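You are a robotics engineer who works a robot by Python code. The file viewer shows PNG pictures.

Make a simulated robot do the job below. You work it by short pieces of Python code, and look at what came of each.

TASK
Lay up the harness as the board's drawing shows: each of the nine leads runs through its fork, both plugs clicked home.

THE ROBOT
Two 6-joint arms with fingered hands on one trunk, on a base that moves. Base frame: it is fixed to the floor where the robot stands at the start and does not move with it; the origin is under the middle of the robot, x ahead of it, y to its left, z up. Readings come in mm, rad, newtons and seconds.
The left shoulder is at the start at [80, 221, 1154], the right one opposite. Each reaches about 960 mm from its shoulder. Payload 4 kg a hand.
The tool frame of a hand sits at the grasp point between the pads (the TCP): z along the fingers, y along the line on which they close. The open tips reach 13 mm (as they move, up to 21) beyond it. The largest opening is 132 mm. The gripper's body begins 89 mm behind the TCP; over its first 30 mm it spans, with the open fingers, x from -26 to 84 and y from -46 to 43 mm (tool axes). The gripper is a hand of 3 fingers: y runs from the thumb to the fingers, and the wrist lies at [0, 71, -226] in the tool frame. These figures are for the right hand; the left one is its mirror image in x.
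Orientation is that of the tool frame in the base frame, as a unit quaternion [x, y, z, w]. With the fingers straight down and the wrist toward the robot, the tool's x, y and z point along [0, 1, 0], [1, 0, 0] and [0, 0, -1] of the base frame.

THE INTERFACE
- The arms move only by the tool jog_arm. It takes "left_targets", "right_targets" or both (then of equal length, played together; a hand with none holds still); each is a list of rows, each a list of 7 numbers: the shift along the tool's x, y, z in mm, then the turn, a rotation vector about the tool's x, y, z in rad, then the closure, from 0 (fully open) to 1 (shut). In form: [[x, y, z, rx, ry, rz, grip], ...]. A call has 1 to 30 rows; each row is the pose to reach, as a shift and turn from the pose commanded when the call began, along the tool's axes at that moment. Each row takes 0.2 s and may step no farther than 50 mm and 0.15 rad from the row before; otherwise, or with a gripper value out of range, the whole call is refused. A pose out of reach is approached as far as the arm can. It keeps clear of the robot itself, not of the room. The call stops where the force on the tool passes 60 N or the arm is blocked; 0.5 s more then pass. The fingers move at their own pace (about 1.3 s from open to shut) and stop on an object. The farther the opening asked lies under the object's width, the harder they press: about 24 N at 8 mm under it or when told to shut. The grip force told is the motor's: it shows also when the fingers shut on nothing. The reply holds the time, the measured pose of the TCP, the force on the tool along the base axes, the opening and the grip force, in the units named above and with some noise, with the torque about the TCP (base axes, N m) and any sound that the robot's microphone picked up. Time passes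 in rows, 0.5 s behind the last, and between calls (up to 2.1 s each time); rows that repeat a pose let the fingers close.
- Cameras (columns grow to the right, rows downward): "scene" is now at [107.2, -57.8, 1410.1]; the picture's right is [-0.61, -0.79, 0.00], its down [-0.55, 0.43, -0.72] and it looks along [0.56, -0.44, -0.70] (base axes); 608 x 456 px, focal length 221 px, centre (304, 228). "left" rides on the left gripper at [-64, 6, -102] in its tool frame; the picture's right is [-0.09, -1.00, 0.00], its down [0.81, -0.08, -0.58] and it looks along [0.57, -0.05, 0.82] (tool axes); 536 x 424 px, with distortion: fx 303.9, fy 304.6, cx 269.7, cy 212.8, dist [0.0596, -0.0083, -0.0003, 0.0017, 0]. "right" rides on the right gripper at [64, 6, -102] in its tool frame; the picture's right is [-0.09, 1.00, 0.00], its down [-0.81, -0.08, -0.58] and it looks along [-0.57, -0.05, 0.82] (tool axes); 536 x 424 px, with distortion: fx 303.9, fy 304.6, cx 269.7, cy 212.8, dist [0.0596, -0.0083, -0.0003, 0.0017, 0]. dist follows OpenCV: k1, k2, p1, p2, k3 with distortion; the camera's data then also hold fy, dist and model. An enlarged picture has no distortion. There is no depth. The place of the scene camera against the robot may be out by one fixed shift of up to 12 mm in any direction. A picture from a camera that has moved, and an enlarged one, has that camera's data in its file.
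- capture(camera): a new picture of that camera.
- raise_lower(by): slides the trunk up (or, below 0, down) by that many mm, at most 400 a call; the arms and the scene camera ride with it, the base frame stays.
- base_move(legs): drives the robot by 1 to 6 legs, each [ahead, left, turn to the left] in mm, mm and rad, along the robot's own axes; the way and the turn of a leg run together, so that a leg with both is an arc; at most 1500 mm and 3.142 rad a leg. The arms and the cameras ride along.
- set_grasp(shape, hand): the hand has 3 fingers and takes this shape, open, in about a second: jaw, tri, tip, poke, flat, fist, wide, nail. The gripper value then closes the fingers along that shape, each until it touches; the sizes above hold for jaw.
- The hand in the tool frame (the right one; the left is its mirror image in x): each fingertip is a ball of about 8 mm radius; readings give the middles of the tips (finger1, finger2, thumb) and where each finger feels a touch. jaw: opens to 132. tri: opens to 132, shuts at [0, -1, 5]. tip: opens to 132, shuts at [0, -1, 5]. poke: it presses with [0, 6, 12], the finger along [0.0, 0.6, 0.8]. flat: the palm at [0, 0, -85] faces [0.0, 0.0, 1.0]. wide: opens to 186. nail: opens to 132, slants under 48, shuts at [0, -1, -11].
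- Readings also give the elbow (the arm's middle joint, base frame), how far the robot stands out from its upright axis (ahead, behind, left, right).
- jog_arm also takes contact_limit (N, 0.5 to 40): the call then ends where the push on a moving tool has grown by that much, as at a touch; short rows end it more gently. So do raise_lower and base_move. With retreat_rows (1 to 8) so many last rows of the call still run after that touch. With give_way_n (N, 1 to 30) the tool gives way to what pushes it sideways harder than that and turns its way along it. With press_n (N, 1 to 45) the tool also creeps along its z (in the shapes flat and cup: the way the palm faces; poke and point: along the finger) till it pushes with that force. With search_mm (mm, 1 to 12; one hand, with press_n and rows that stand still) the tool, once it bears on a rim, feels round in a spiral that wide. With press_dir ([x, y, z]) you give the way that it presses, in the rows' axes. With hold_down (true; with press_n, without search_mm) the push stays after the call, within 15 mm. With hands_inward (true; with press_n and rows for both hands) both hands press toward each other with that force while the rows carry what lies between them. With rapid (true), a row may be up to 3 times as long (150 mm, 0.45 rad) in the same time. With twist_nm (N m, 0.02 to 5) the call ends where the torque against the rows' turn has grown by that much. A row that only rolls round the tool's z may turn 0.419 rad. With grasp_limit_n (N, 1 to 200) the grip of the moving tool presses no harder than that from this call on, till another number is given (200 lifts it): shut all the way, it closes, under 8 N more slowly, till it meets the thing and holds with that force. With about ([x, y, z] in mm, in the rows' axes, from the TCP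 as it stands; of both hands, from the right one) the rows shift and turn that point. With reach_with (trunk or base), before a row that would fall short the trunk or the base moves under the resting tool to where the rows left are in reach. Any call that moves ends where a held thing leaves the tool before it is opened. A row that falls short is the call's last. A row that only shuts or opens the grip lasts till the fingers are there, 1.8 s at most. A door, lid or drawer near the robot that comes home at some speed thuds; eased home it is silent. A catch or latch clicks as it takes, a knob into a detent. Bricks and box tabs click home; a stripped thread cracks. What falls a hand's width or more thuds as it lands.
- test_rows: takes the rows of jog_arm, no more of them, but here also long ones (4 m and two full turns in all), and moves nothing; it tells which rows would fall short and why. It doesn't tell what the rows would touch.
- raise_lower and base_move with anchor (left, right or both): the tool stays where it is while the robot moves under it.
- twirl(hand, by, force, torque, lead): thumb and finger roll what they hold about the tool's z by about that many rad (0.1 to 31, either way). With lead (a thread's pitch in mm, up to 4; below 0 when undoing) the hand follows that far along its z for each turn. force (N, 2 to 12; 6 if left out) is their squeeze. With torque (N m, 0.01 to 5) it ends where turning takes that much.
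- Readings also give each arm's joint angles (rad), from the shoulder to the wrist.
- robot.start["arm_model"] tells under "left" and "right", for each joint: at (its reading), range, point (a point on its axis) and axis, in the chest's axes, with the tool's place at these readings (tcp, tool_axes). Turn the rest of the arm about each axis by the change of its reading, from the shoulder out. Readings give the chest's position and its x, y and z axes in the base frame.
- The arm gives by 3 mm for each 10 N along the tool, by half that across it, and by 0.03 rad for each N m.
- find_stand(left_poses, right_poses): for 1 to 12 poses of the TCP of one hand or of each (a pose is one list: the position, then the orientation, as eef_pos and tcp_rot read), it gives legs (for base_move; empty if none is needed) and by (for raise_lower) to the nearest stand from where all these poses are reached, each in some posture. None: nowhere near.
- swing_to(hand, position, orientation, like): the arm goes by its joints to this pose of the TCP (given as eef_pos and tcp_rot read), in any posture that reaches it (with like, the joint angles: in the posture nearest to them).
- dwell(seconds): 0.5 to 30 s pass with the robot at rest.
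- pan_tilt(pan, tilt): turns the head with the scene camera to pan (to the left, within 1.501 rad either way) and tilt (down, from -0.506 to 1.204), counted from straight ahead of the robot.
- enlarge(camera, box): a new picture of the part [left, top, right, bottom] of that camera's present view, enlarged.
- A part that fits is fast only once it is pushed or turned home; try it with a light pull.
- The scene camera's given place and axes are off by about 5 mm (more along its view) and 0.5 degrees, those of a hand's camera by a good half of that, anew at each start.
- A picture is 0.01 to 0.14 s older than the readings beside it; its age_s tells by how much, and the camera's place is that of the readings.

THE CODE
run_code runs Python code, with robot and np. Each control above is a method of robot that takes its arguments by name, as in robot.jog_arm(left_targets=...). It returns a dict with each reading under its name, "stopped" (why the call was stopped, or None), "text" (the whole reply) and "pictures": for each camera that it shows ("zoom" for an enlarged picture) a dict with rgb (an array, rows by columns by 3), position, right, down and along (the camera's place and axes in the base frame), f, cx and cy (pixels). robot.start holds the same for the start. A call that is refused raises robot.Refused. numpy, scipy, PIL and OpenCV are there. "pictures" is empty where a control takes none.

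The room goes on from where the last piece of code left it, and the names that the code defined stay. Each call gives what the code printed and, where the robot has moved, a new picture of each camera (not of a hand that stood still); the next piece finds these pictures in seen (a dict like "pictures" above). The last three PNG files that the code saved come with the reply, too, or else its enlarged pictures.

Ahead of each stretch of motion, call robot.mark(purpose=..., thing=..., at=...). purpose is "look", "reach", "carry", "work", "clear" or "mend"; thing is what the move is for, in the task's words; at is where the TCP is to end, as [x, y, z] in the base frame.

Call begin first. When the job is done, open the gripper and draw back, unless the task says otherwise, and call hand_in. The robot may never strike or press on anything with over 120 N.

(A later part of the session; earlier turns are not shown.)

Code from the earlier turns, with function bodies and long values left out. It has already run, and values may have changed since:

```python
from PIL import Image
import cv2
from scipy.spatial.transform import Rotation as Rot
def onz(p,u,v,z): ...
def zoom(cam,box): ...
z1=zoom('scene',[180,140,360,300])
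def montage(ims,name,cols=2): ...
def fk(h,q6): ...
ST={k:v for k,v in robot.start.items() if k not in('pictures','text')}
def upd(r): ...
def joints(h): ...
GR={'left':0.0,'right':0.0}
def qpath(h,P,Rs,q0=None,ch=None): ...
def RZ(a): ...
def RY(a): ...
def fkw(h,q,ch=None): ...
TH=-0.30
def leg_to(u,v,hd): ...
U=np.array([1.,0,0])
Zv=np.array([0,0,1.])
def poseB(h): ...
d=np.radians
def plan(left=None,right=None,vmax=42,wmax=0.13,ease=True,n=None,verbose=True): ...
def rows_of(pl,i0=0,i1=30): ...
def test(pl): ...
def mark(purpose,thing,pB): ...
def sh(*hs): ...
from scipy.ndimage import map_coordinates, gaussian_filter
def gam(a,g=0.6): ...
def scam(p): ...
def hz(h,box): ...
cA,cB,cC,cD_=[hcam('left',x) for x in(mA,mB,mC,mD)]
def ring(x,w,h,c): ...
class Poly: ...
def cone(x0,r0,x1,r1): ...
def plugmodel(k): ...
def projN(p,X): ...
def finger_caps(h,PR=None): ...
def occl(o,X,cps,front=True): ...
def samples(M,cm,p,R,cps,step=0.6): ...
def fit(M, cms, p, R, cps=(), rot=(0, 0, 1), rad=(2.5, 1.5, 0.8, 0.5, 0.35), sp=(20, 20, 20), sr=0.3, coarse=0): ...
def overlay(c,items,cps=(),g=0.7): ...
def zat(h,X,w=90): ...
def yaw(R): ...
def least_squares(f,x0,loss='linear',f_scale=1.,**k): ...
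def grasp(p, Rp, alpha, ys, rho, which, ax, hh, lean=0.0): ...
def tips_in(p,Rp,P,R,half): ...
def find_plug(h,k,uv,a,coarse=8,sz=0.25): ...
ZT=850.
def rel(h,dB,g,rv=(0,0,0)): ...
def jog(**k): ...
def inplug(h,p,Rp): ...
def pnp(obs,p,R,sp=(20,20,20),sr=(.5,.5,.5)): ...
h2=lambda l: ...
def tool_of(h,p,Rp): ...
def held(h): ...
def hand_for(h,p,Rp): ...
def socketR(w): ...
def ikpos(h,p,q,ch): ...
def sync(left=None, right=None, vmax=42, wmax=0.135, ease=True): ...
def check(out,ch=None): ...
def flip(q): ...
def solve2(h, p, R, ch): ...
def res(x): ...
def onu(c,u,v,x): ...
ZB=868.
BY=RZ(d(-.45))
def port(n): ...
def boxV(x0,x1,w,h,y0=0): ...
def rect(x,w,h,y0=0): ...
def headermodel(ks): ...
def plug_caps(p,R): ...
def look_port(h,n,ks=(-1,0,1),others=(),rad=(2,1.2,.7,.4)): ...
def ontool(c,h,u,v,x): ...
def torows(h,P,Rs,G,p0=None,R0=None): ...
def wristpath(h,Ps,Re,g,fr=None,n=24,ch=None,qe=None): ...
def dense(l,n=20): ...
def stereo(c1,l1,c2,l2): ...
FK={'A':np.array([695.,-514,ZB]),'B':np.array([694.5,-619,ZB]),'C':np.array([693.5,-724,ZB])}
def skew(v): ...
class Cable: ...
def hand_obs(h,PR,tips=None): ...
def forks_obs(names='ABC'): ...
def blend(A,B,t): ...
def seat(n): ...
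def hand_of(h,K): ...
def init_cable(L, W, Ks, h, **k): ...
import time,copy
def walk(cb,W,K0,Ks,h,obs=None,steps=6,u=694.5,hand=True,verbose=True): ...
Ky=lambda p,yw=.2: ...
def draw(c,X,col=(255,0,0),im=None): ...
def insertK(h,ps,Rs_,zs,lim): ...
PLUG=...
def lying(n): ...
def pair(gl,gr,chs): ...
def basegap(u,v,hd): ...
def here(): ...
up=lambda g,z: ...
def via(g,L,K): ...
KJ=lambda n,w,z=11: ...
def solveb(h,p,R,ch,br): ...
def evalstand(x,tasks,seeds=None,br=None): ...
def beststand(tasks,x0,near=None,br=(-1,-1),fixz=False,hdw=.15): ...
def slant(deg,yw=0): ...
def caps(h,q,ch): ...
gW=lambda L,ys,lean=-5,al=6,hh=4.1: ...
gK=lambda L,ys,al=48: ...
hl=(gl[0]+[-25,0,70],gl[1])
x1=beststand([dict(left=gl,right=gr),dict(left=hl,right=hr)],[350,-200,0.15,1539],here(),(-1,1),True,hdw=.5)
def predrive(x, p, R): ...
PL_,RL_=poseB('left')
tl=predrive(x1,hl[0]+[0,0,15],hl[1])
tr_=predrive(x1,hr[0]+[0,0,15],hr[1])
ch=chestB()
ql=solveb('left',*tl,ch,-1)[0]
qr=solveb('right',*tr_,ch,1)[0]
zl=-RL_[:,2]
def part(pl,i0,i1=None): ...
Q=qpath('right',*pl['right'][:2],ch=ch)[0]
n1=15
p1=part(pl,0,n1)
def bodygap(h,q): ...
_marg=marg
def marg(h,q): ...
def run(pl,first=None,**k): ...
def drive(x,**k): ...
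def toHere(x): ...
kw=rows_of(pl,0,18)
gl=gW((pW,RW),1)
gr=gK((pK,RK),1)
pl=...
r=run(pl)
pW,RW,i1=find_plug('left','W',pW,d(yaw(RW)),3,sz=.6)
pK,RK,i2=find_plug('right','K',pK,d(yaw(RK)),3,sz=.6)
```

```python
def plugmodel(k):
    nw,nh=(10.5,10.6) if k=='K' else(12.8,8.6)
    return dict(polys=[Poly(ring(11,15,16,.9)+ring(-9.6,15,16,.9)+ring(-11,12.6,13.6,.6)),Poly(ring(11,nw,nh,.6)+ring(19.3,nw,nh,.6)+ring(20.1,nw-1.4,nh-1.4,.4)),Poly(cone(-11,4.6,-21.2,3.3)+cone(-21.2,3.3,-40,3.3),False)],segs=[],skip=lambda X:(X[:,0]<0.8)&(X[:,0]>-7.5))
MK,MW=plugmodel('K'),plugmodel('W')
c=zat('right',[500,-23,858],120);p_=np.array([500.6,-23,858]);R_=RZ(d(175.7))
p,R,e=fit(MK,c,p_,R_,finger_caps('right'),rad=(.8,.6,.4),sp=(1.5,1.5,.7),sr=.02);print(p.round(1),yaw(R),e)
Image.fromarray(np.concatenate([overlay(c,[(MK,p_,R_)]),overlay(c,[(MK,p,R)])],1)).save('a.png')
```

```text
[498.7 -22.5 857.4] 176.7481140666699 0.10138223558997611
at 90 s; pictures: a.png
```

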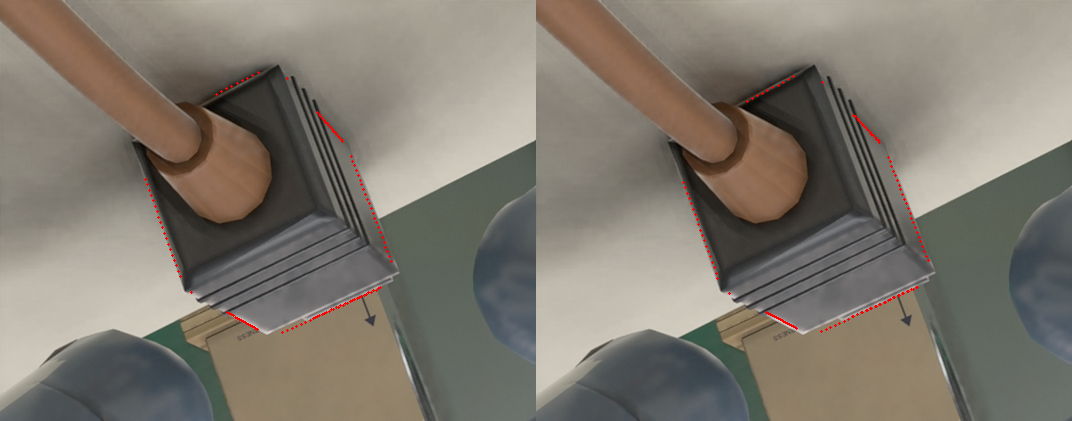

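```python
pK=np.array([500.,-22.8,858]);RK=RZ(d(176));pW[2]=858
gl=gW((pW,RW),1);gr=gK((pK,RK),1)
def pinch(left=None,right=None,lim=5):
    pl=plan(**{h:[(g[0],g[1],GR[h])] for h,g in(('left',left),('right',right)) if g},vmax=6,verbose=False,ease=False)
    r=run(pl,contact_limit=lim);sh(*pl)
    return r
def shut(*hs): 
    r=jog(**{h+'_targets':[[0,0,0,0,0,0,1]] for h in hs});sh(*hs);return r
r=pinch(gl,gr);inplug('left',pW,RW);inplug('right',pK,RK)
if not r['stopped']:
    shut('left','right');inplug('left',pW,RW);inplug('right',pK,RK)
cL=hz('left',[205,110,335,240]);cR=hz('right',[215,140,335,250]);montage([overlay(cL,[(MW,pW,RW)]),overlay(cR,[(MK,pK,RK)])],'a.png')
```

```text
["stopped in row 3 (right hand): the force on the tool changed by as much as was asked; the commanded pose now lies on the row's line, as far along as the tool got"]
t 91.1 left [940.  -52.6 866.6] F [-1.   0.4  0.5] w 24.3 gf 0.0 tips [[-11.9, 20.9, 4.7], [12.1, 19.8, 4.9], [0.0, -22.2, 3.3]] []
t 91.1 right [504.7 -22.6 869.7] F [ 0.1 -1.1  2.2] w 22.4 gf 0.1 tips [[11.2, 20.5, 5.9], [-12.1, 20.6, 5.6], [0.5, -20.2, 3.5]] [('right_touch', [None, None, [4.6, -21.7, 14.7]])]
left tips [[-1.2, 22.7, 6.7], [-24.2, 16.5, 3.4], [-3.3, -21.9, 4.0]] touch []
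right tips [[-2.0, 22.6, 5.8], [12.1, 13.9, 22.2], [-7.5, -19.1, 3.3]] touch [None, None, [-2.0, -18.9, -7.4]]
at 91 s; pictures: scene, right, left, a.png
```

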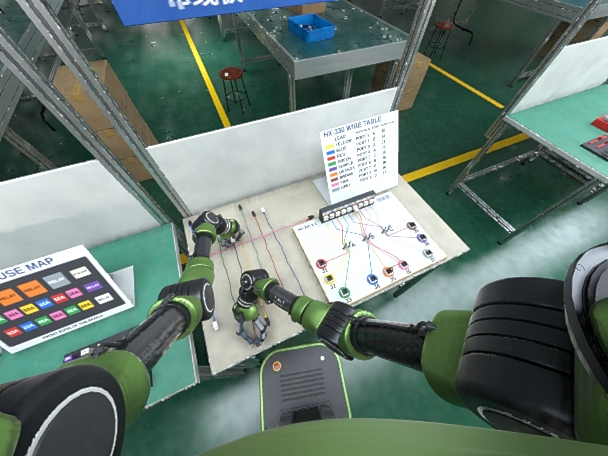

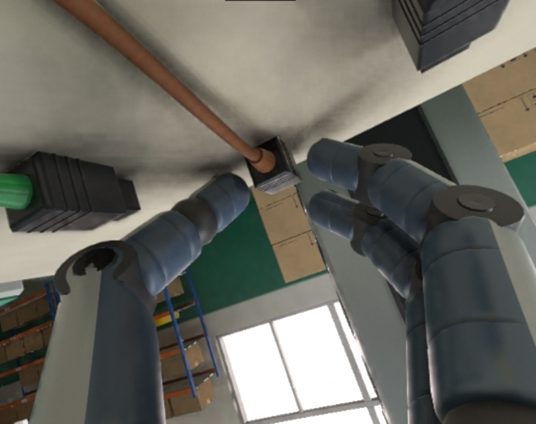

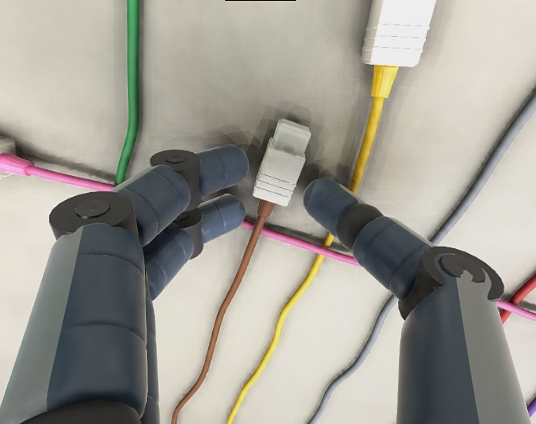

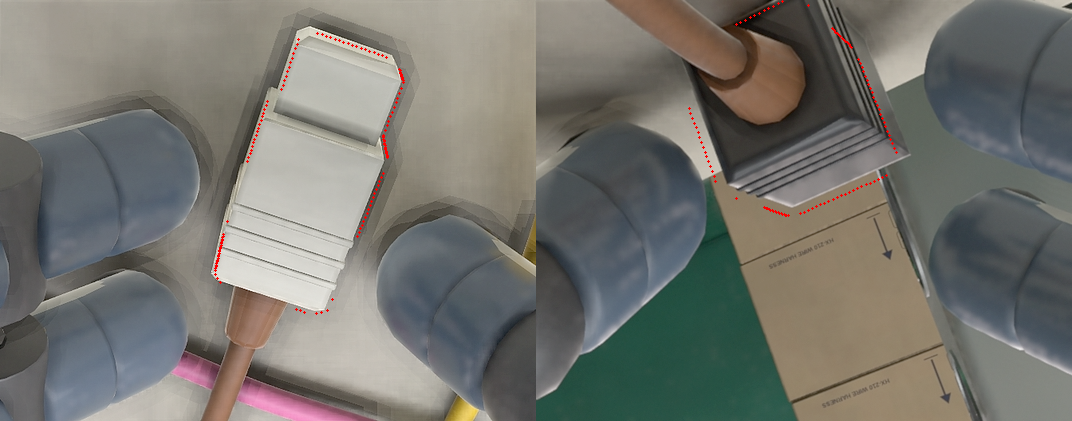

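```python
r=jog(left_targets=[rel('left',[0,0,-1.2],.85),rel('left',[0,0,-1.3],.87),rel('left',[0,0,-1.3],1)],right_targets=[rel('right',[0,0,-.8],.87),rel('right',[0,0,-1.6],.88),rel('right',[0,0,-1.6],1)]);sh();inplug('left',pW,RW);inplug('right',pK,RK)
cL=hz('left',[205,110,335,240]);cR=hz('right',[215,120,335,230]);montage([overlay(cL,[(MW,pW,RW)]),overlay(cR,[(MK,pK,RK)])],'a.png')
```

```text
[]
t 93.1 left [941.4 -52.1 865.3] F [-0.  -0.2  0.2] w 14.6 gf 24.2 tips [[-12.1, 13.6, 3.8], [12.1, 11.3, 3.5], [0.4, -9.9, 1.0]] [('left_touch', [[-11.5, 9.6, 2.4], [12.2, 6.9, 5.6], [-0.7, -4.4, 2.8]])]
t 93.1 right [503.8 -20.7 869.2] F [1.  0.5 0. ] w 11.7 gf 14.4 tips [[12.4, 13.5, 4.6], [-11.7, 5.9, 2.2], [-0.3, -10.5, 2.1]] [('right_touch', [[9.2, 8.6, 3.8], None, [3.1, -4.3, 2.6]])]
left tips [[1.9, 16.1, 5.9], [-21.0, 8.7, 3.0], [-5.3, -9.7, 5.7]] touch [[2.1, 12.0, 6.9], [-19.9, 4.6, 0.6], [-5.2, -3.9, 4.4]]
right tips [[-4.5, 14.9, 3.4], [6.7, -1.3, 19.5], [-4.6, -12.2, 7.0]] touch [[-4.3, 9.1, 4.8], None, [-4.7, -5.1, 6.1]]
at 94 s; pictures: scene, right, left, a.png
```

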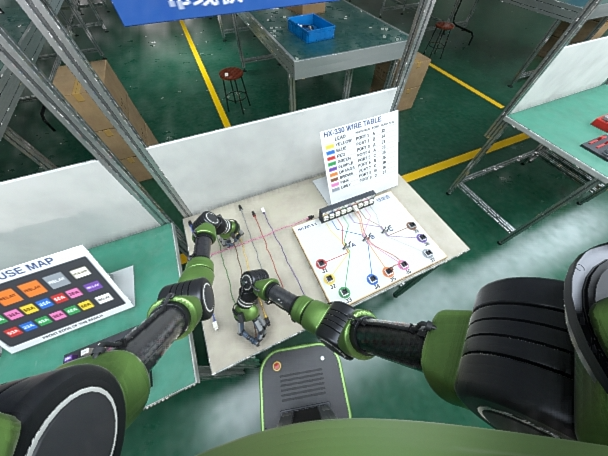

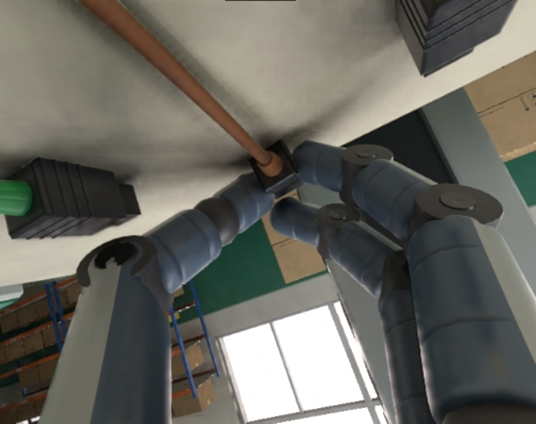

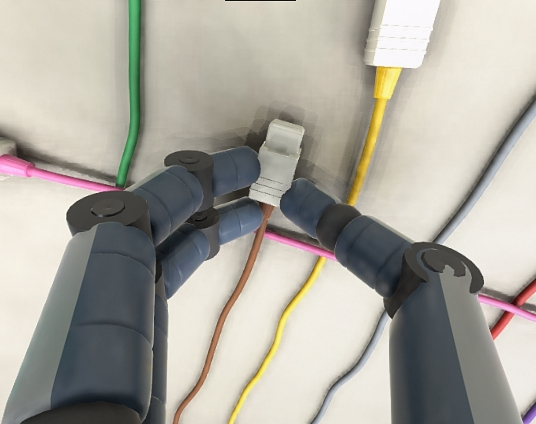

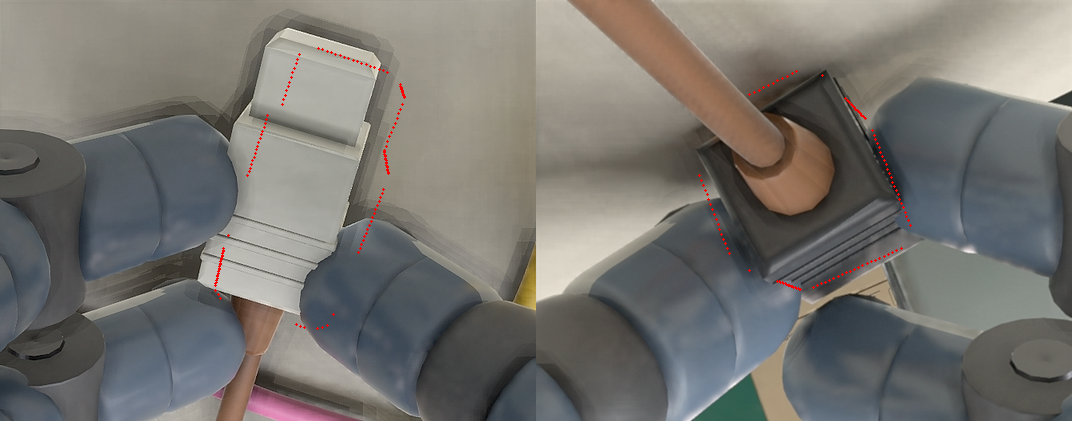

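```python
HOLD={'left':tool_of('left',pW+[0,2.8,0],RW),'right':tool_of('right',pK+[0,-1,0],RK)}
def lineK(n,f,s,z,sl,dv=0):
    # black plug s mm from port n along the line through fork f, nose along it and pitched down by sl
    a_=port(n)-[35,0,0];e=(FK[f]-a_)*[1,1,0];e/=np.linalg.norm(e);p=a_+e*(s-24)+np.cross(Zv,-e)*dv;p[2]=z
    return p,RZ(np.arctan2(e[1],e[0]))@RY(d(sl))
H=lambda h,K:hand_for(h,*K)
Kh=lineK(7,'C',340,1060,20);Kl=lineK(7,'C',385,935,40);print(Kh[0],Kl[0])
Wpre=(seat(7)[0]+[-45,0,22],BY)
placeT=[dict(left=H('left',seat(7)),right=H('right',Kh)),dict(right=H('right',Kl)),dict(right=H('right',KJ(9,-U)))]
x2=beststand(placeT,[296,-596,-.2,1539],here(),(-1,1),True,hdw=.3)
```

```text
[ 520.88  -779.095 1060.   ] [ 478.01  -792.777  935.   ]
stand [ 333.03 -721.68    0.15 1539.  ] marg 0.13 gap 95 basegap 39
    {'left': [-0.48, 0.18, 1.38, 0.53, -1.15, 1.95], 'right': [-0.43, -0.42, 2.4, -2.44, 1.87, -0.49]}
    {'right': [-0.8, -0.79, 2.25, -2.64, 0.99, -0.67]}
    {'right': [0.01, -0.79, 1.85, -1.54, 0.51, -2.6]}
at 94 s; pictures: none, as the robot has not moved
```

```python
Kh=lineK(7,'C',365,1030,25)
placeT=[dict(left=H('left',seat(7)),right=H('right',Kh)),dict(right=H('right',Kl)),dict(right=H('right',KJ(9,-U)))]
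for x0 in([240,-520,-.3,1539],[220,-600,-.2,1539],[280,-480,-.4,1539]): x2=beststand(placeT,x0,here(),(-1,1),True,hdw=.3)
```

```text
stand [ 260.18 -785.67   -0.28 1539.  ] marg 0.20 gap 53 basegap 42
    {'left': [0.17, 0.07, 1.51, 0.59, -1.3, 1.76], 'right': [-0.84, -0.03, 2.0, -2.48, 1.81, -0.57]}
    {'right': [-0.92, -0.28, 1.97, -2.58, 1.35, -0.82]}
    {'right': [-0.71, -0.34, 1.66, -2.18, 0.3, -1.79]}
stand [ 252.04 -789.46   -0.28 1539.  ] marg 0.20 gap 50 basegap 49
    {'left': [0.18, 0.09, 1.49, 0.59, -1.3, 1.75], 'right': [-0.84, -0.01, 1.97, -2.48, 1.81, -0.58]}
    {'right': [-0.91, -0.25, 1.95, -2.58, 1.35, -0.83]}
    {'right': [-0.71, -0.32, 1.64, -2.2, 0.3, -1.77]}
stand [ 254.9  -788.83   -0.28 1539.  ] marg 0.20 gap 51 basegap 47
    {'left': [0.18, 0.08, 1.5, 0.59, -1.3, 1.75], 'right': [-0.84, -0.02, 1.98, -2.48, 1.81, -0.58]}
    {'right': [-0.92, -0.26, 1.96, -2.58, 1.35, -0.83]}
    {'right': [-0.71, -0.33, 1.64, -2.2, 0.3, -1.77]}
at 94 s; pictures: none, as the robot has not moved
```

```python
x2=np.array([255,-775,-.28,1539.])
Wc=(seat(7)[0]+[20,0,135],BY);Kc=(Kh[0]+[-5,0,10],Kh[1])
def init2(L,W,K,**k):
    cb=Cable(L,**k);K0=(W[0]-W[1][:,0]*(L+44),W[1]@RZ(np.pi));cb.relax(W,K0)
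    for t in np.linspace(0,1,9)[1:]: cb.relax(W,blend(K0,K,t),(),15)
    cb.relax(W,K,(),60);return cb
cb=init2(449-36,Wc,Kc,lg=82,gj=1.2);print('min z',cb.X[:,2].min(),np.linalg.norm(Wc[0]-Kc[0]),cb.T)
tl=predrive(x2,*H('left',Wc));tr_=predrive(x2,*H('right',Kc));print(tl[0],tr_[0])
PL_,RL_=poseB('left');PR_,RR_=poseB('right')
pl=plan(left=[(PL_+[-4,0,25],RL_,1),((PL_+tl[0])/2+[0,0,15],blend((PL_,RL_),tl,.4)[1],1),(*tl,1)],right=[(PR_+[2,0,22],RR_,1),((PR_+tr_[0])/2+[8,0,5],blend((PR_,RR_),tr_,.4)[1],1),(*tr_,1)],vmax=32);check(pl);test(pl)
```

```text
min z 943.7460544410887 388.03031565684984 226.75081103493568
[ 851.254   -8.515 1041.683] [ 482.608 -108.508 1051.675]
left rows 9 ikerr 0.000 marg 0.40 dq 0.17 low 75 qend [ 0.16  0.17  1.79  0.56 -1.6   1.98]
right rows 9 ikerr 0.000 marg 0.16 dq 0.17 low 14 qend [-0.82 -0.03  2.03 -2.47  1.85 -0.58]
armgap 35
left rows 9 ikerr 0.000 marg 0.40 dq 0.17 low 85 qend [ 0.16  0.17  1.79  0.56 -1.6   1.98]
right rows 9 ikerr 0.000 marg 0.16 dq 0.17 low 24 qend [-0.82 -0.03  2.03 -2.47  1.85 -0.58]
armgap 35 at 2
dist [435. 417. 396. 385. 382.]
every row is in reach
at 94 s; pictures: scene
```

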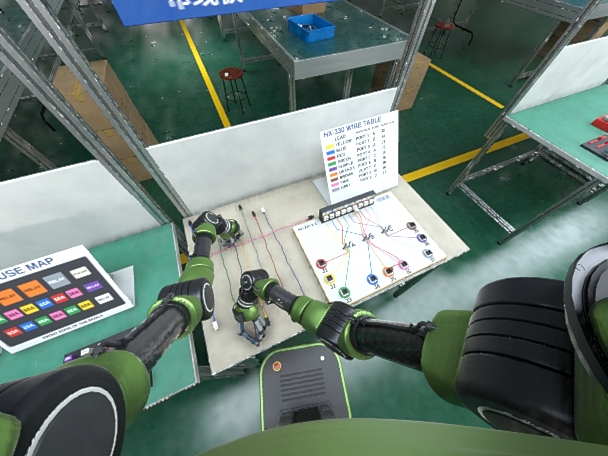

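```python
mark('carry','brown lead',tl[0])
r=run(pl);sh()
ok=not r['stopped'] and all(sum(t is not None for t in ST.get(h+'_touch',[]))>=2 for h in('left','right'))
c=zoom('scene',[185,195,325,300]);
if ok and abs(ST['left_contact_force'][2])<2.5:
    mark('carry','brown lead',H('left',Wc)[0]);r=drive(x2);sh()
def refit(h,k,rad=(2,1.3,.8,.5,.35),sp=2,sr=.15,w=120):
    p_,R_=held(h);cps=finger_caps(h);c=zat(h,p_+R_[:,0]*4,w);M=MW if k=='W' else MK
    p,R,e=fit(M,c,p_,R_,cps,rot=(1,1,1),rad=rad,sp=(sp,)*3,sr=sr)
    print(h,'moved',(R_.T@(p-p_)).round(1),'turned',np.degrees(Rot.from_matrix(R_.T@R).as_rotvec()).round(1),'res %.2f'%e);inplug(h,p,R);return p,R,c,overlay(c,[(M,p,R)],cps,.8)
pw,Rw,cL,i1=refit('left','W');pk,Rk,cR,i2=refit('right','K');montage([i1,i2],'a.png')
```

```text
[]
t 96.1 left [ 851.6   -8.7 1040.6] F [-0.5  0.3 -0.4] w 14.5 gf 24.4 tips [[-11.9, 13.5, 6.0], [12.1, 11.3, 3.5], [0.4, -9.9, 1.0]] [('left_touch', [[-10.5, 8.9, 3.9], [12.6, 6.2, 6.1], [-0.6, -5.3, 3.2]])]
t 96.1 right [ 484.7 -109.9 1050.8] F [-0.3  0.3  0.3] w 7.4 gf 23.8 tips [[12.4, 13.5, 4.6], [-12.0, -2.4, 0.0], [-0.5, -8.5, 2.2]] [('right_touch', [[9.7, 10.1, 3.5], None, [2.1, -4.2, 2.8]])]
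drive None [ 256.61 -764.93   -0.28 1537.6 ]
t 100.4 left [ 862.3 -676.5 1041.6] F [-0.1  0.9 -0.4] w 14.5 gf 24.5 tips [[-11.9, 13.5, 6.0], [12.1, 11.3, 3.5], [0.4, -9.9, 1.0]] [('left_touch', [[-11.5, 9.1, 3.1], [12.5, 5.8, 6.6], [-0.1, -4.2, 2.7]])]
t 100.4 right [ 493.5 -776.8 1050.2] F [ 0.2  0.5 -0.6] w 7.3 gf 24.0 tips [[12.4, 13.5, 4.6], [-12.0, -2.4, 0.0], [-0.5, -8.5, 2.2]] [('right_touch', [[9.2, 8.5, 3.7], None, [1.9, -4.3, 3.3]])]
left moved [ 1.6 -0.6 -1.4] turned [-7.1 -8.   4.5] res 0.07
left tips [[2.4, 13.1, 6.5], [-21.1, 7.4, 8.3], [-6.8, -12.2, 6.5]] touch [[2.6, 8.2, 8.4], [-20.8, 2.6, 4.1], [-7.0, -6.3, 6.0]]
right moved [ 0.4 -0.1  0.8] turned [-5.7  3.2 -0. ] res 0.03
right tips [[-5.0, 13.6, 3.7], [1.8, -11.8, 17.0], [-4.6, -11.9, 5.5]] touch [[-5.0, 7.7, 4.5], None, [-4.1, -7.0, 4.8]]
at 101 s; pictures: scene, right, left, a.png
```

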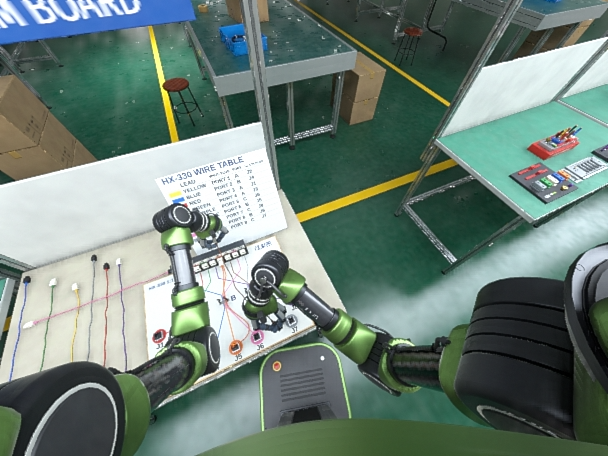

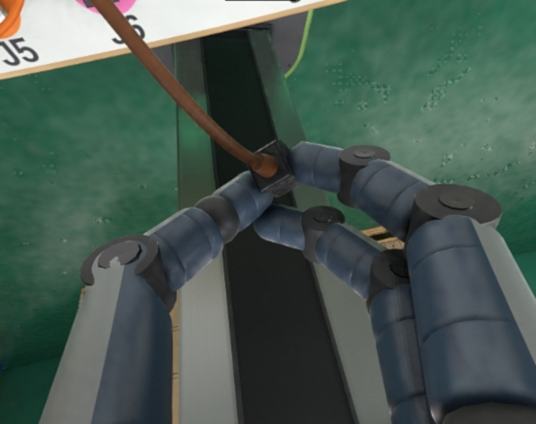

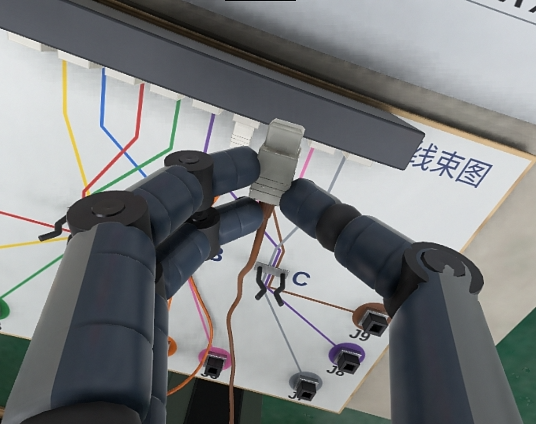

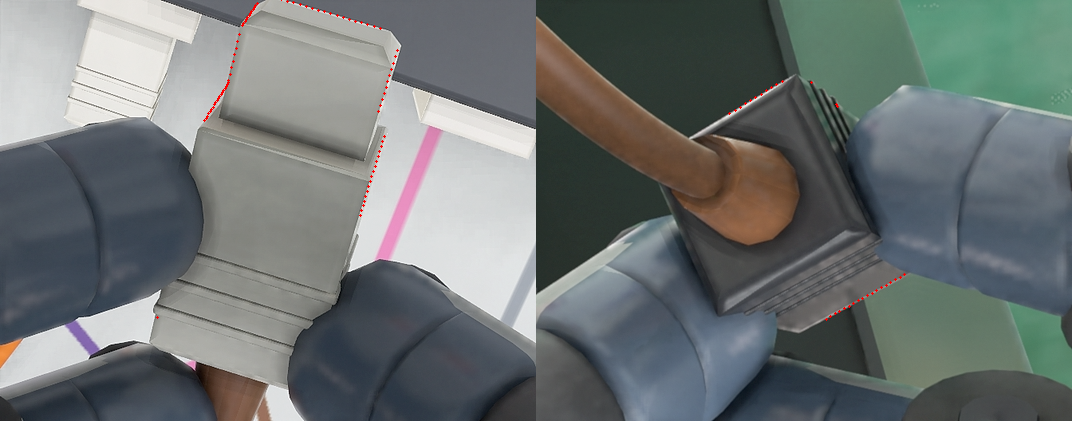

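```python
def wire(c,p,R,k='W',g=.8,sc=2):
    im=np.ascontiguousarray(np.array(Image.fromarray(gam(c['rgb'],g)).resize((c['rgb'].shape[1]*sc,c['rgb'].shape[0]*sc),Image.BICUBIC)))
    nw,nh=(10.5,10.6) if k=='K' else(12.8,8.6)
    for x,w,h in((11,14.5,15.5),(-9.6,14.5,15.5),(19.3,nw-.3,nh-.3)):
        for a_,b_ in((1,1),(1,-1),(-1,1),(-1,-1)):
            u,v=(projN(c,(p+R@np.array([x,a_*w/2,b_*h/2]))[None])[0]+.25)*sc;cv2.drawMarker(im,(int(u),int(v)),(255,0,0) if b_>0 else(0,0,255),cv2.MARKER_CROSS,9,1)
    return im
cL=zat('left',pw+Rw[:,0]*4,135);Image.fromarray(wire(cL,pw,Rw)).save('a.png')
print([round(float(RZ(d(1.2))[0]@(onz(cA,u/2,v/2,865.)-[1006.1,-295.4,865])),1) for u,v in[(540,288),(528,468),(525,518),(522,567),(515,622)]])
```

```text
[10.2, -0.8, -3.8, -6.7, -10.0]
at 101 s; pictures: a.png
```

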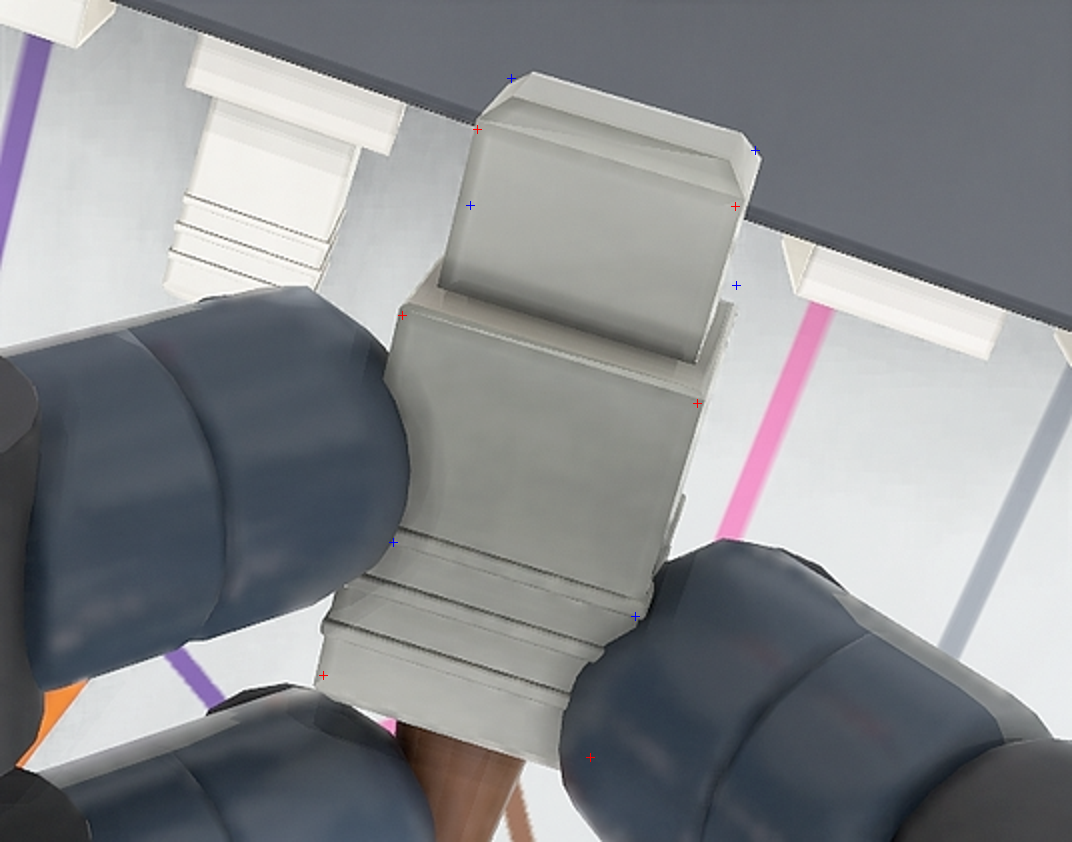

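```python
pw,Rw=pnp([(cL,h2([((11,7.3,7.8),(399,308)),((11,-7.3,7.8),(704,398)),((11,-7.3,-7.8),(736,305)),((-9.6,7.3,7.8),(316,684)),((19.3,6.3,4.2),(477,121)),((19.3,-6.3,4.2),(744,198)),((19.3,-6.3,-4.2),(761,157)),((11,6.3,4.2),(439,287)),((11,-6.3,4.2),(697,362))]))],pw,Rw,sp=(2,2,2),sr=(.1,.1,.1))
print(np.degrees(Rot.from_matrix(held('left')[1].T@Rw).as_rotvec()).round(1));inplug('left',pw,Rw)
HOLD={'left':tool_of('left',pw,Rw),'right':tool_of('right',pk,Rk)}
def nbgap(h,side):
    # least room between the fingers and a seated neighbour on that side (+1 left), plug seated
    t,Rt=HOLD[h];out=[]
    for k,tp in enumerate(ST[h+'_fingertips']):
        tp=np.array(tp);ch_=[tp,tp+[0,9.5,-10.5],tp+[0,21,-36]] if k<2 else [tp,tp+[0,-13.7,-16.7],tp+[0,-27,-36]]
        X=(dense(ch_,10)-t)@Rt;q=np.abs(X-[0,32*side,0])-[11,7.5,8];out.append(round(float(np.linalg.norm(np.maximum(q,0),axis=1).min()-8.2),1))
    return out
print('room',nbgap('left',1),nbgap('left',-1))
Wn=(seat(7)[0]+[-15,0,0],BY)
cb=init2(413,seat(7),Kh,lg=82,gj=1.2);print(cb.at(693.5).round(0))
pl=plan(left=[(*H('left',(Wn[0]+[-12,0,70],BY)),1),(*H('left',(Wn[0]+[-8,0,15],BY)),1),(*H('left',Wn),1)],right=[(*H('right',(Kh[0]+[-15,-2,15],Kh[1])),1)],vmax=30);check(pl);test(pl)
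```

```text
pnp rms mm 0.13
[-8.  -3.1  4.4]
left tips [[1.7, 13.3, 4.8], [-21.8, 7.7, 4.5], [-7.5, -12.0, 3.7]] touch [[1.8, 8.3, 6.7], [-21.2, 3.0, 0.3], [-7.6, -6.0, 3.3]]
room [-0.7, 9.3, 28.3] [29.6, 25.7, -3.9]
[ 694. -701.  870.]
left rows 7 ikerr 0.000 marg 0.41 dq 0.08 low 100 qend [ 0.06  0.09  1.51  0.44 -1.36  1.84]
right rows 7 ikerr 0.000 marg 0.10 dq 0.02 low 228 qend [-0.85 -0.03  2.05 -2.54  1.9  -0.49]
armgap 44
left rows 7 ikerr 0.000 marg 0.41 dq 0.08 low 110 qend [ 0.06  0.09  1.51  0.44 -1.36  1.84]
right rows 7 ikerr 0.000 marg 0.10 dq 0.02 low 238 qend [-0.85 -0.03  2.05 -2.54  1.9  -0.49]
armgap 44 at 3
dist [372. 345. 364. 386.]
every row is in reach
at 101 s; pictures: scene
```

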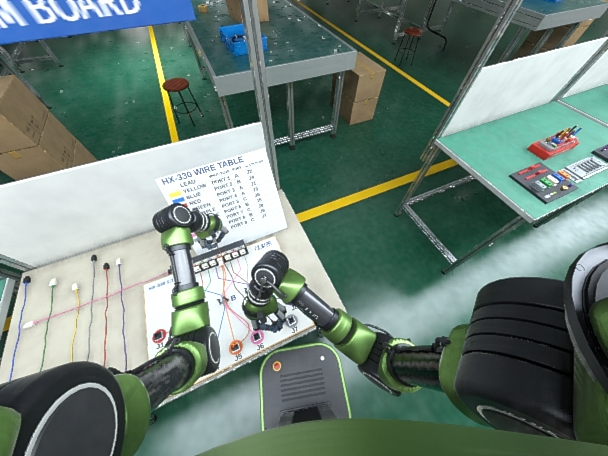

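```python
Wnow,Know=held('left'),held('right')
cb=init2(413,Wnow,Know,lg=82,gj=1.2);print(cb.at(693.5).round(0),cb.X[:,2].min())
a=zat('scene',[680,-720,930],75);b=zat('left',[640,-715,940],260)
montage([draw(a,cb.X),draw(b,cb.X)],'a.png')
def walk2(cb,WK0,WKs,obs=None,steps=6,u=693.5,verbose=True):
    cb=copy.deepcopy(cb);tr=[]
    for WK in WKs:
        t0=len(tr)
        for t in np.linspace(0,1,steps+1)[1:]:
            cb.relax(blend(WK0[0],WK[0],t),blend(WK0[1],WK[1],t),obs if obs is not None else(),25);tr.append(cb.at(u)[1:])
        if verbose: print(WK[0][0].round(0),WK[1][0].round(0),[tuple(np.nan_to_num(x).round().astype(int).tolist()) for x in tr[t0:]],'T %.0f'%cb.T)
        WK0=WK
    return cb,np.array(tr)
Kp=lambda p,sl,yw:(np.array(p,float),RZ(np.pi+d(yw))@RY(d(sl)))
for vk in(-830,-860):
    walk2(cb,(Wnow,Know),[((np.array([835,-683,1000.]),BY),Kp([495,vk,1040],25,22)),(Wn,Kp([495,vk,1020],25,22))])
```

```text
[ 694. -708.  945.] 944.8755987440634
[ 835. -683. 1000.] [ 495. -830. 1040.] [(-709, 940), (-711, 936), (-711, 933), (-712, 929), (-711, 927), (-711, 925)] T 236
[ 831. -683.  899.] [ 495. -830. 1020.] [(-711, 915), (-711, 904), (-711, 894), (-711, 884), (-711, 874), (-703, 871)] T 213
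[ 835. -683. 1000.] [ 495. -860. 1040.] [(-712, 941), (-715, 938), (-717, 936), (-719, 935), (-721, 934), (-722, 934)] T 236
[ 831. -683.  899.] [ 495. -860. 1020.] [(-722, 923), (-721, 913), (-721, 902), (-721, 892), (-722, 882), (-721, 873)] T 268
at 101 s; pictures: a.png
```

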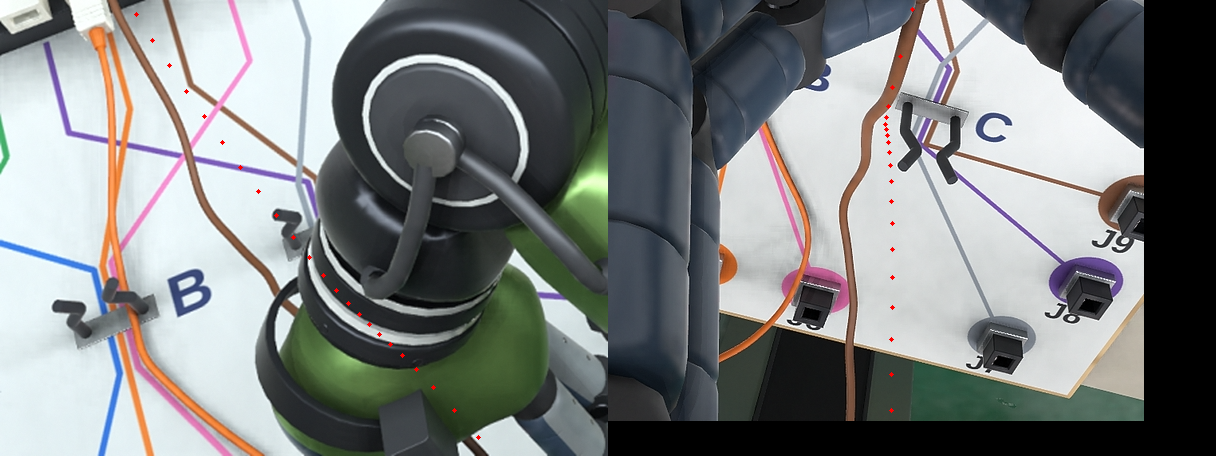

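```python
def rectify(c,u0,u1,v0,v1,z,res=1.):
    uu,vv=np.meshgrid(np.arange(u1,u0,-res),np.arange(v1,v0,-res),indexing='ij');uv=projN(c,np.c_[uu.ravel(),vv.ravel(),np.full(uu.size,z)]).astype(np.float32)
    return cv2.remap(c['rgb'],uv[:,0].reshape(uu.shape),uv[:,1].reshape(uu.shape),cv2.INTER_CUBIC)
top=rectify(scam(z1),450,1180,-480,160,856.).astype(float)
ends={'brown':((948,-51),(500,-22)),'green':((1066.6,12.7),(557,19.6)),'yellow':((1005,-72),(551,-79.5)),'purple':((1055,-237),(547.5,-252)),'grey':((643,-127),(1118.5,-135)),'red':((606,-182),(1053.6,-186)),'blue':((615,104.6),(1125.6,114)),'orange':((554,-291),(1000.7,-293.6))}
bg=np.stack([cv2.medianBlur(top[...,k].astype(np.uint8),21) for k in range(3)],-1);df=gaussian_filter(np.linalg.norm(top-bg,axis=2),.8)
TR={};vis=np.ascontiguousarray(top.astype(np.uint8))
for n,(w_,k_) in ends.items():
    nr,fr=sorted([w_,k_]);us=np.arange(nr[0]+24,fr[0]-26,2.);v=nr[1];vs=[]
    for i,u in enumerate(us):
        row=df[int(round(1180-u))];j=int(round(160-v));hw=9 if i<3 else 4;seg=row[j-hw:j+hw+1];wv=np.maximum(seg-seg.min(),0)**2
        if not 895<u<935 or i<3: v=160-(np.arange(j-hw,j+hw+1)*wv).sum()/wv.sum()
        else: v=v+(vs[-1]-vs[-6])/5*.7
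        vs.append(v);cv2.circle(vis,(int(160-v)+6,int(1180-u)),0,(0,0,0))
    vs=gaussian_filter(np.array(vs),3,mode='nearest');X=np.c_[us,vs];TR[n]=X if w_[0]<k_[0] else X[::-1]
Image.fromarray(vis).save('a.png')
```

```text
at 101 s; pictures: a.png
```

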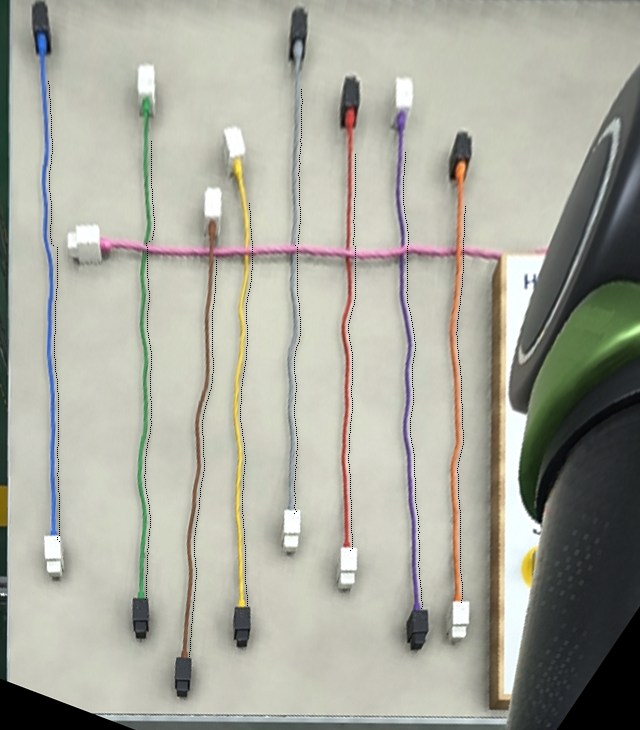

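```python
import inspect
def terms(s,Q,obs,jac):
    Rs,X=s.state(Q);n=s.n;th=Rot.from_matrix(Q).as_rotvec().ravel()-s.th0
    ep=X[-1]-s.b;er=Rot.from_matrix(Rs[-1]@s.Rb.T).as_rotvec();kp,kr,kc=300.,3e5,60.
    t=np.arange(0,n,1/5);i=t.astype(int);Y=X[i]+(X[i+1]-X[i])*(t-i)[:,None]
    zf=np.where((Y[:,0]>472)&(Y[:,0]<900)&(Y[:,1]<-328)&(Y[:,1]>-910),ZB+2.2,np.where(Y[:,0]>465,ZT+2.2,0))
    cons=[(k,Zv,zf[k]-Y[k,2]) for k in np.nonzero(Y[:,2]<zf)[0]]
    if len(obs):
        D=Y[:,None]-obs[None,:,:3];dn=np.linalg.norm(D,axis=2);pen=obs[None,:,3]+2.2-dn
        cons+=[(k,D[k,m]/dn[k,m],pen[k,m]) for k,m in zip(*np.nonzero(pen>0))]
    E=.5*(s.k*th*th).sum()+s.l*X[:,2].sum()+.5*kp*ep@ep+.5*kr*er@er+.5*kc*sum(c_[2]**2 for c_ in cons)
    if not jac: return E
    Jp=lambda y,m:np.concatenate([(-skew(y-X[:m+1])@Rs[:m+1]).transpose(1,0,2).reshape(3,-1),np.zeros((3,3*(n-m)))],1)
    Je=Jp(X[-1],n);Jr=Rs.transpose(1,0,2).reshape(3,-1)
    Sx=np.cumsum(X[::-1],0)[::-1]-X*np.arange(n+1,0,-1)[:,None]
    g=s.k*th+np.einsum('ijk,ij->ik',Rs,np.cross(Sx,Zv)).ravel()*s.l+kp*Je.T@ep+kr*Jr.T@er
    H_=np.diag(s.k)+kp*Je.T@Je+kr*Jr.T@Jr
    for k,nn,pe in cons: j=nn@Jp(Y[k],i[k]);g-=kc*pe*j;H_+=kc*np.outer(j,j)
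    return E,g,H_
Cable.terms=terms;Cable.th0=0
LEN=dict(brown=449,green=510,yellow=455,purple=508,grey=476,red=448,blue=510,orange=448,pink=508)
def rest(n,N=28,yw=0,yk=0):
    X=TR[n];ds=np.linalg.norm(np.diff(X,axis=0),axis=1);s_=np.r_[0,np.cumsum(ds)];sg=np.sign(X[-1,0]-X[0,0])
    Y=np.c_[[np.interp(np.linspace(0,s_[-1],N+1),s_,X[:,k]) for k in(0,1)]].T;D=np.diff(Y,axis=0)*sg;hd=np.arctan2(D[:,1],D[:,0])
    th=np.zeros((N+1,3));th[:,2]=np.diff(np.r_[d(yw),hd,d(yk)]);return th.ravel()
def init2(n,W,K,yw=0,yk=0,dL=-40,lg=82,gj=1.2):
    cb=Cable(LEN[n]+dL,lg=lg,gj=gj);cb.th0=rest(n,28,yw,yk) if n in TR else 0;K0=(W[0]-W[1][:,0]*(LEN[n]+dL+42),W[1]@RZ(np.pi));cb.relax(W,K0)
    for t in np.linspace(0,1,9)[1:]: cb.relax(W,blend(K0,K,t),(),15)
    cb.relax(W,K,(),60);return cb
oc=stereo(b,[(u-608,v) for u,v in[(893,85),(872,118),(864,160),(848,195),(847,240),(853,290),(852,350)]],a,[(118,0),(130,40),(152,80),(175,125),(190,170),(208,210),(240,245),(272,280),(292,312)]);print(oc)
for dL in(-36,-42):
    cb=init2('brown',Wnow,Know,-1.5,-4,dL);print(dL,[cb.at(u).round(0).tolist() for u in oc[:,0]],cb.at(693.5).round(0))
```

```text
[[ 797.8 -680.1  995.1    2.4]
 [ 790.7 -679.  1003.4    0. ]
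 [ 781.5 -680.2 1011.4    0. ]
 [ 726.7 -683.5  973.4    0. ]
 [ 755.9 -682.8 1018.8    0. ]
 [ 647.8 -703.4  953.8    0. ]
 [ 762.9 -688.2 1056.2    0.2]]
-36 [[798.0, -681.0, 1009.0], [791.0, -682.0, 1003.0], [782.0, -684.0, 995.0], [727.0, -696.0, 954.0], [756.0, -693.0, 972.0], [648.0, -722.0, 958.0], [763.0, -690.0, 978.0]] [ 694. -705.  946.]
-42 [[798.0, -681.0, 1010.0], [791.0, -682.0, 1005.0], [782.0, -684.0, 997.0], [727.0, -697.0, 958.0], [756.0, -693.0, 976.0], [648.0, -722.0, 963.0], [763.0, -691.0, 981.0]] [ 694. -705.  951.]
at 101 s; pictures: none, as the robot has not moved
```

```python
cb=init2('brown',Wnow,Know,-1.5,-4,-39)
S1=((np.array([828,-683,975.]),BY),Kp([510,-895,1040],25,25));S2=(Wn,Kp([505,-885,1010],25,25))
cb1,_=walk2(cb,(Wnow,Know),[S1]);cb2,_=walk2(cb1,S1,[S2])
S1=((np.array([828,-683,990.]),BY),Kp([505,-895,1045],25,25));cb1,_=walk2(cb,(Wnow,Know),[S1])
pl=plan(left=[(*H('left',S1[0]),1)],right=[(*H('right',S1[1]),1)],vmax=25);check(pl);test(pl)
```

```text
[ 828. -683.  975.] [ 510. -895. 1040.] [(-709, 942), (-714, 937), (-718, 933), (-722, 930), (-727, 928), (-731, 927)] T 245
[ 831. -683.  899.] [ 505. -885. 1010.] [(-731, 918), (-731, 909), (-731, 900), (-731, 892), (-732, 883), (-731, 875)] T 275
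[ 828. -683.  990.] [ 505. -895. 1045.] [(-709, 944), (-714, 941), (-718, 939), (-722, 938), (-726, 939), (-730, 940)] T 243
left rows 7 ikerr 0.000 marg 0.40 dq 0.02 low 191 qend [ 0.06  0.1   1.77  0.43 -1.6   1.95]
right rows 7 ikerr 0.148 marg 0.00 dq 0.05 low 228 qend [-0.56 -0.07  2.1  -2.5   2.01 -0.82]
armgap 71
left rows 7 ikerr 0.000 marg 0.40 dq 0.02 low 201 qend [ 0.06  0.1   1.77  0.43 -1.6   1.95]
right rows 7 ikerr 0.148 marg 0.00 dq 0.05 low 238 qend [-0.56 -0.07  2.1  -2.5   2.01 -0.82]
armgap 71 at 0
dist [381. 377. 379. 382.]
right hand would fall short: row 5, 6, 7 (row 5: joint 5 at its end (1 is at the shoulder); short by 20.0 mm and 0.035 rad; no clear posture reaches the last pose from here; it does with the base 100.0 mm ahead and 0.0 to the left; it does with the tool turned by [0.105, -0.227, -0.017] rad about the base axes; with reach_with the robot looks for a place from which the rows are in reach)
at 101 s; pictures: scene
```

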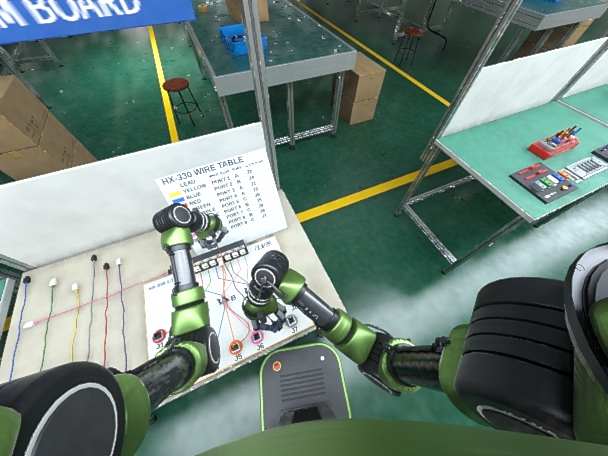

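```python
for K_ in(Kp([505,-895,1030],38,5),Kp([505,-905,1030],38,0),Kp([510,-915,1025],40,5)):
    S1=((np.array([828,-683,990.]),BY),K_);cb1,_=walk2(cb,(Wnow,Know),[S1]);cb2,_=walk2(cb1,S1,[(Wn,(K_[0]+[-3,3,-30],K_[1]))])
    pl=plan(left=[(*H('left',S1[0]),1)],right=[(*H('right',S1[1]),1)],vmax=25)
```

```text
[ 828. -683.  990.] [ 505. -895. 1030.] [(-712, 944), (-719, 941), (-725, 939), (-731, 939), (-737, 940), (-742, 943)] T 248
[ 831. -683.  899.] [ 502. -892. 1000.] [(-742, 933), (-743, 923), (-743, 914), (-744, 905), (-745, 896), (-746, 888)] T 298
left rows 7 ikerr 0.000 marg 0.40 dq 0.02 low 191 qend [ 0.06  0.1   1.77  0.43 -1.6   1.95]
right rows 7 ikerr 0.000 marg 0.16 dq 0.06 low 228 qend [-0.51 -0.27  2.26 -2.6   1.76 -0.73]
armgap 73
[ 828. -683.  990.] [ 505. -905. 1030.] [(-713, 944), (-722, 942), (-729, 941), (-736, 943), (-743, 945), (-749, 950)] T 257
[ 831. -683.  899.] [ 502. -902. 1000.] [(-750, 940), (-751, 930), (-751, 921), (-751, 913), (-752, 904), (-753, 896)] T 332
left rows 7 ikerr 0.000 marg 0.40 dq 0.02 low 191 qend [ 0.06  0.1   1.77  0.43 -1.6   1.95]
right rows 7 ikerr 0.000 marg 0.16 dq 0.07 low 228 qend [-0.47 -0.29  2.27 -2.61  1.74 -0.7 ]
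armgap 74
[ 828. -683.  990.] [ 510. -915. 1025.] [(-713, 944), (-722, 941), (-729, 940), (-737, 942), (-743, 945), (-750, 949)] T 257
[ 831. -683.  899.] [ 507. -912.  995.] [(-751, 939), (-751, 930), (-751, 921), (-753, 912), (-754, 903), (-755, 896)] T 331
left rows 7 ikerr 0.000 marg 0.40 dq 0.02 low 191 qend [ 0.06  0.1   1.77  0.43 -1.6   1.95]
right rows 7 ikerr 0.000 marg 0.16 dq 0.07 low 228 qend [-0.44 -0.29  2.26 -2.59  1.75 -0.82]
armgap 75
at 101 s; pictures: none, as the robot has not moved
```

```python
S1=((np.array([828,-683,990.]),BY),Kp([505,-890,1030],38,5));cb1,_=walk2(cb,(Wnow,Know),[S1])
pl=plan(left=[(*H('left',S1[0]),1)],right=[(*H('right',S1[1]),1)],vmax=25,verbose=False)
mark('carry','brown lead into fork C',H('right',S1[1])[0]);r=run(pl);sh()
def uline(c,f,z):
    # ticks every 5 mm across the fork at height z
    im=np.ascontiguousarray(c['rgb'].copy())
    for dv in range(-30,31,5):
        u,v=projN(c,np.array([[FK[f][0],FK[f][1]+dv,z]]))[0];cv2.circle(im,(int(u),int(v)),3 if dv==0 else 1,(0,160,0),-1)
    return im
a=zat('scene',FK['C']+[20,0,60],50);b=zat('left',FK['C']+[0,0,60],150)
montage([draw(a,cb1.X,im=uline(a,'C',941)),draw(b,cb1.X,im=uline(b,'C',941))],'a.png')
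```

```text
[ 828. -683.  990.] [ 505. -890. 1030.] [(-712, 943), (-718, 940), (-724, 938), (-730, 938), (-735, 939), (-740, 941)] T 246
[]
t 103.1 left [ 819.6 -688.6  996.3] F [ 0.5 -0.   0.2] w 14.4 gf 24.3 tips [[-11.9, 13.5, 6.0], [12.1, 11.3, 3.5], [0.4, -9.9, 1.0]] [('left_touch', [[-11.0, 9.2, 2.4], [12.2, 5.7, 6.2], [-0.7, -4.9, 2.9]])]
t 103.1 right [ 503.6 -885.3 1041.5] F [ 0.1  0.6 -0.4] w 6.7 gf 23.9 tips [[12.1, 11.9, 4.2], [-12.9, -2.9, -0.7], [0.4, -11.1, 2.9]] [('right_touch', [[9.1, 7.9, 3.7], None, [1.5, -5.9, 2.7]])]
at 103 s; pictures: scene, right, left, a.png
```

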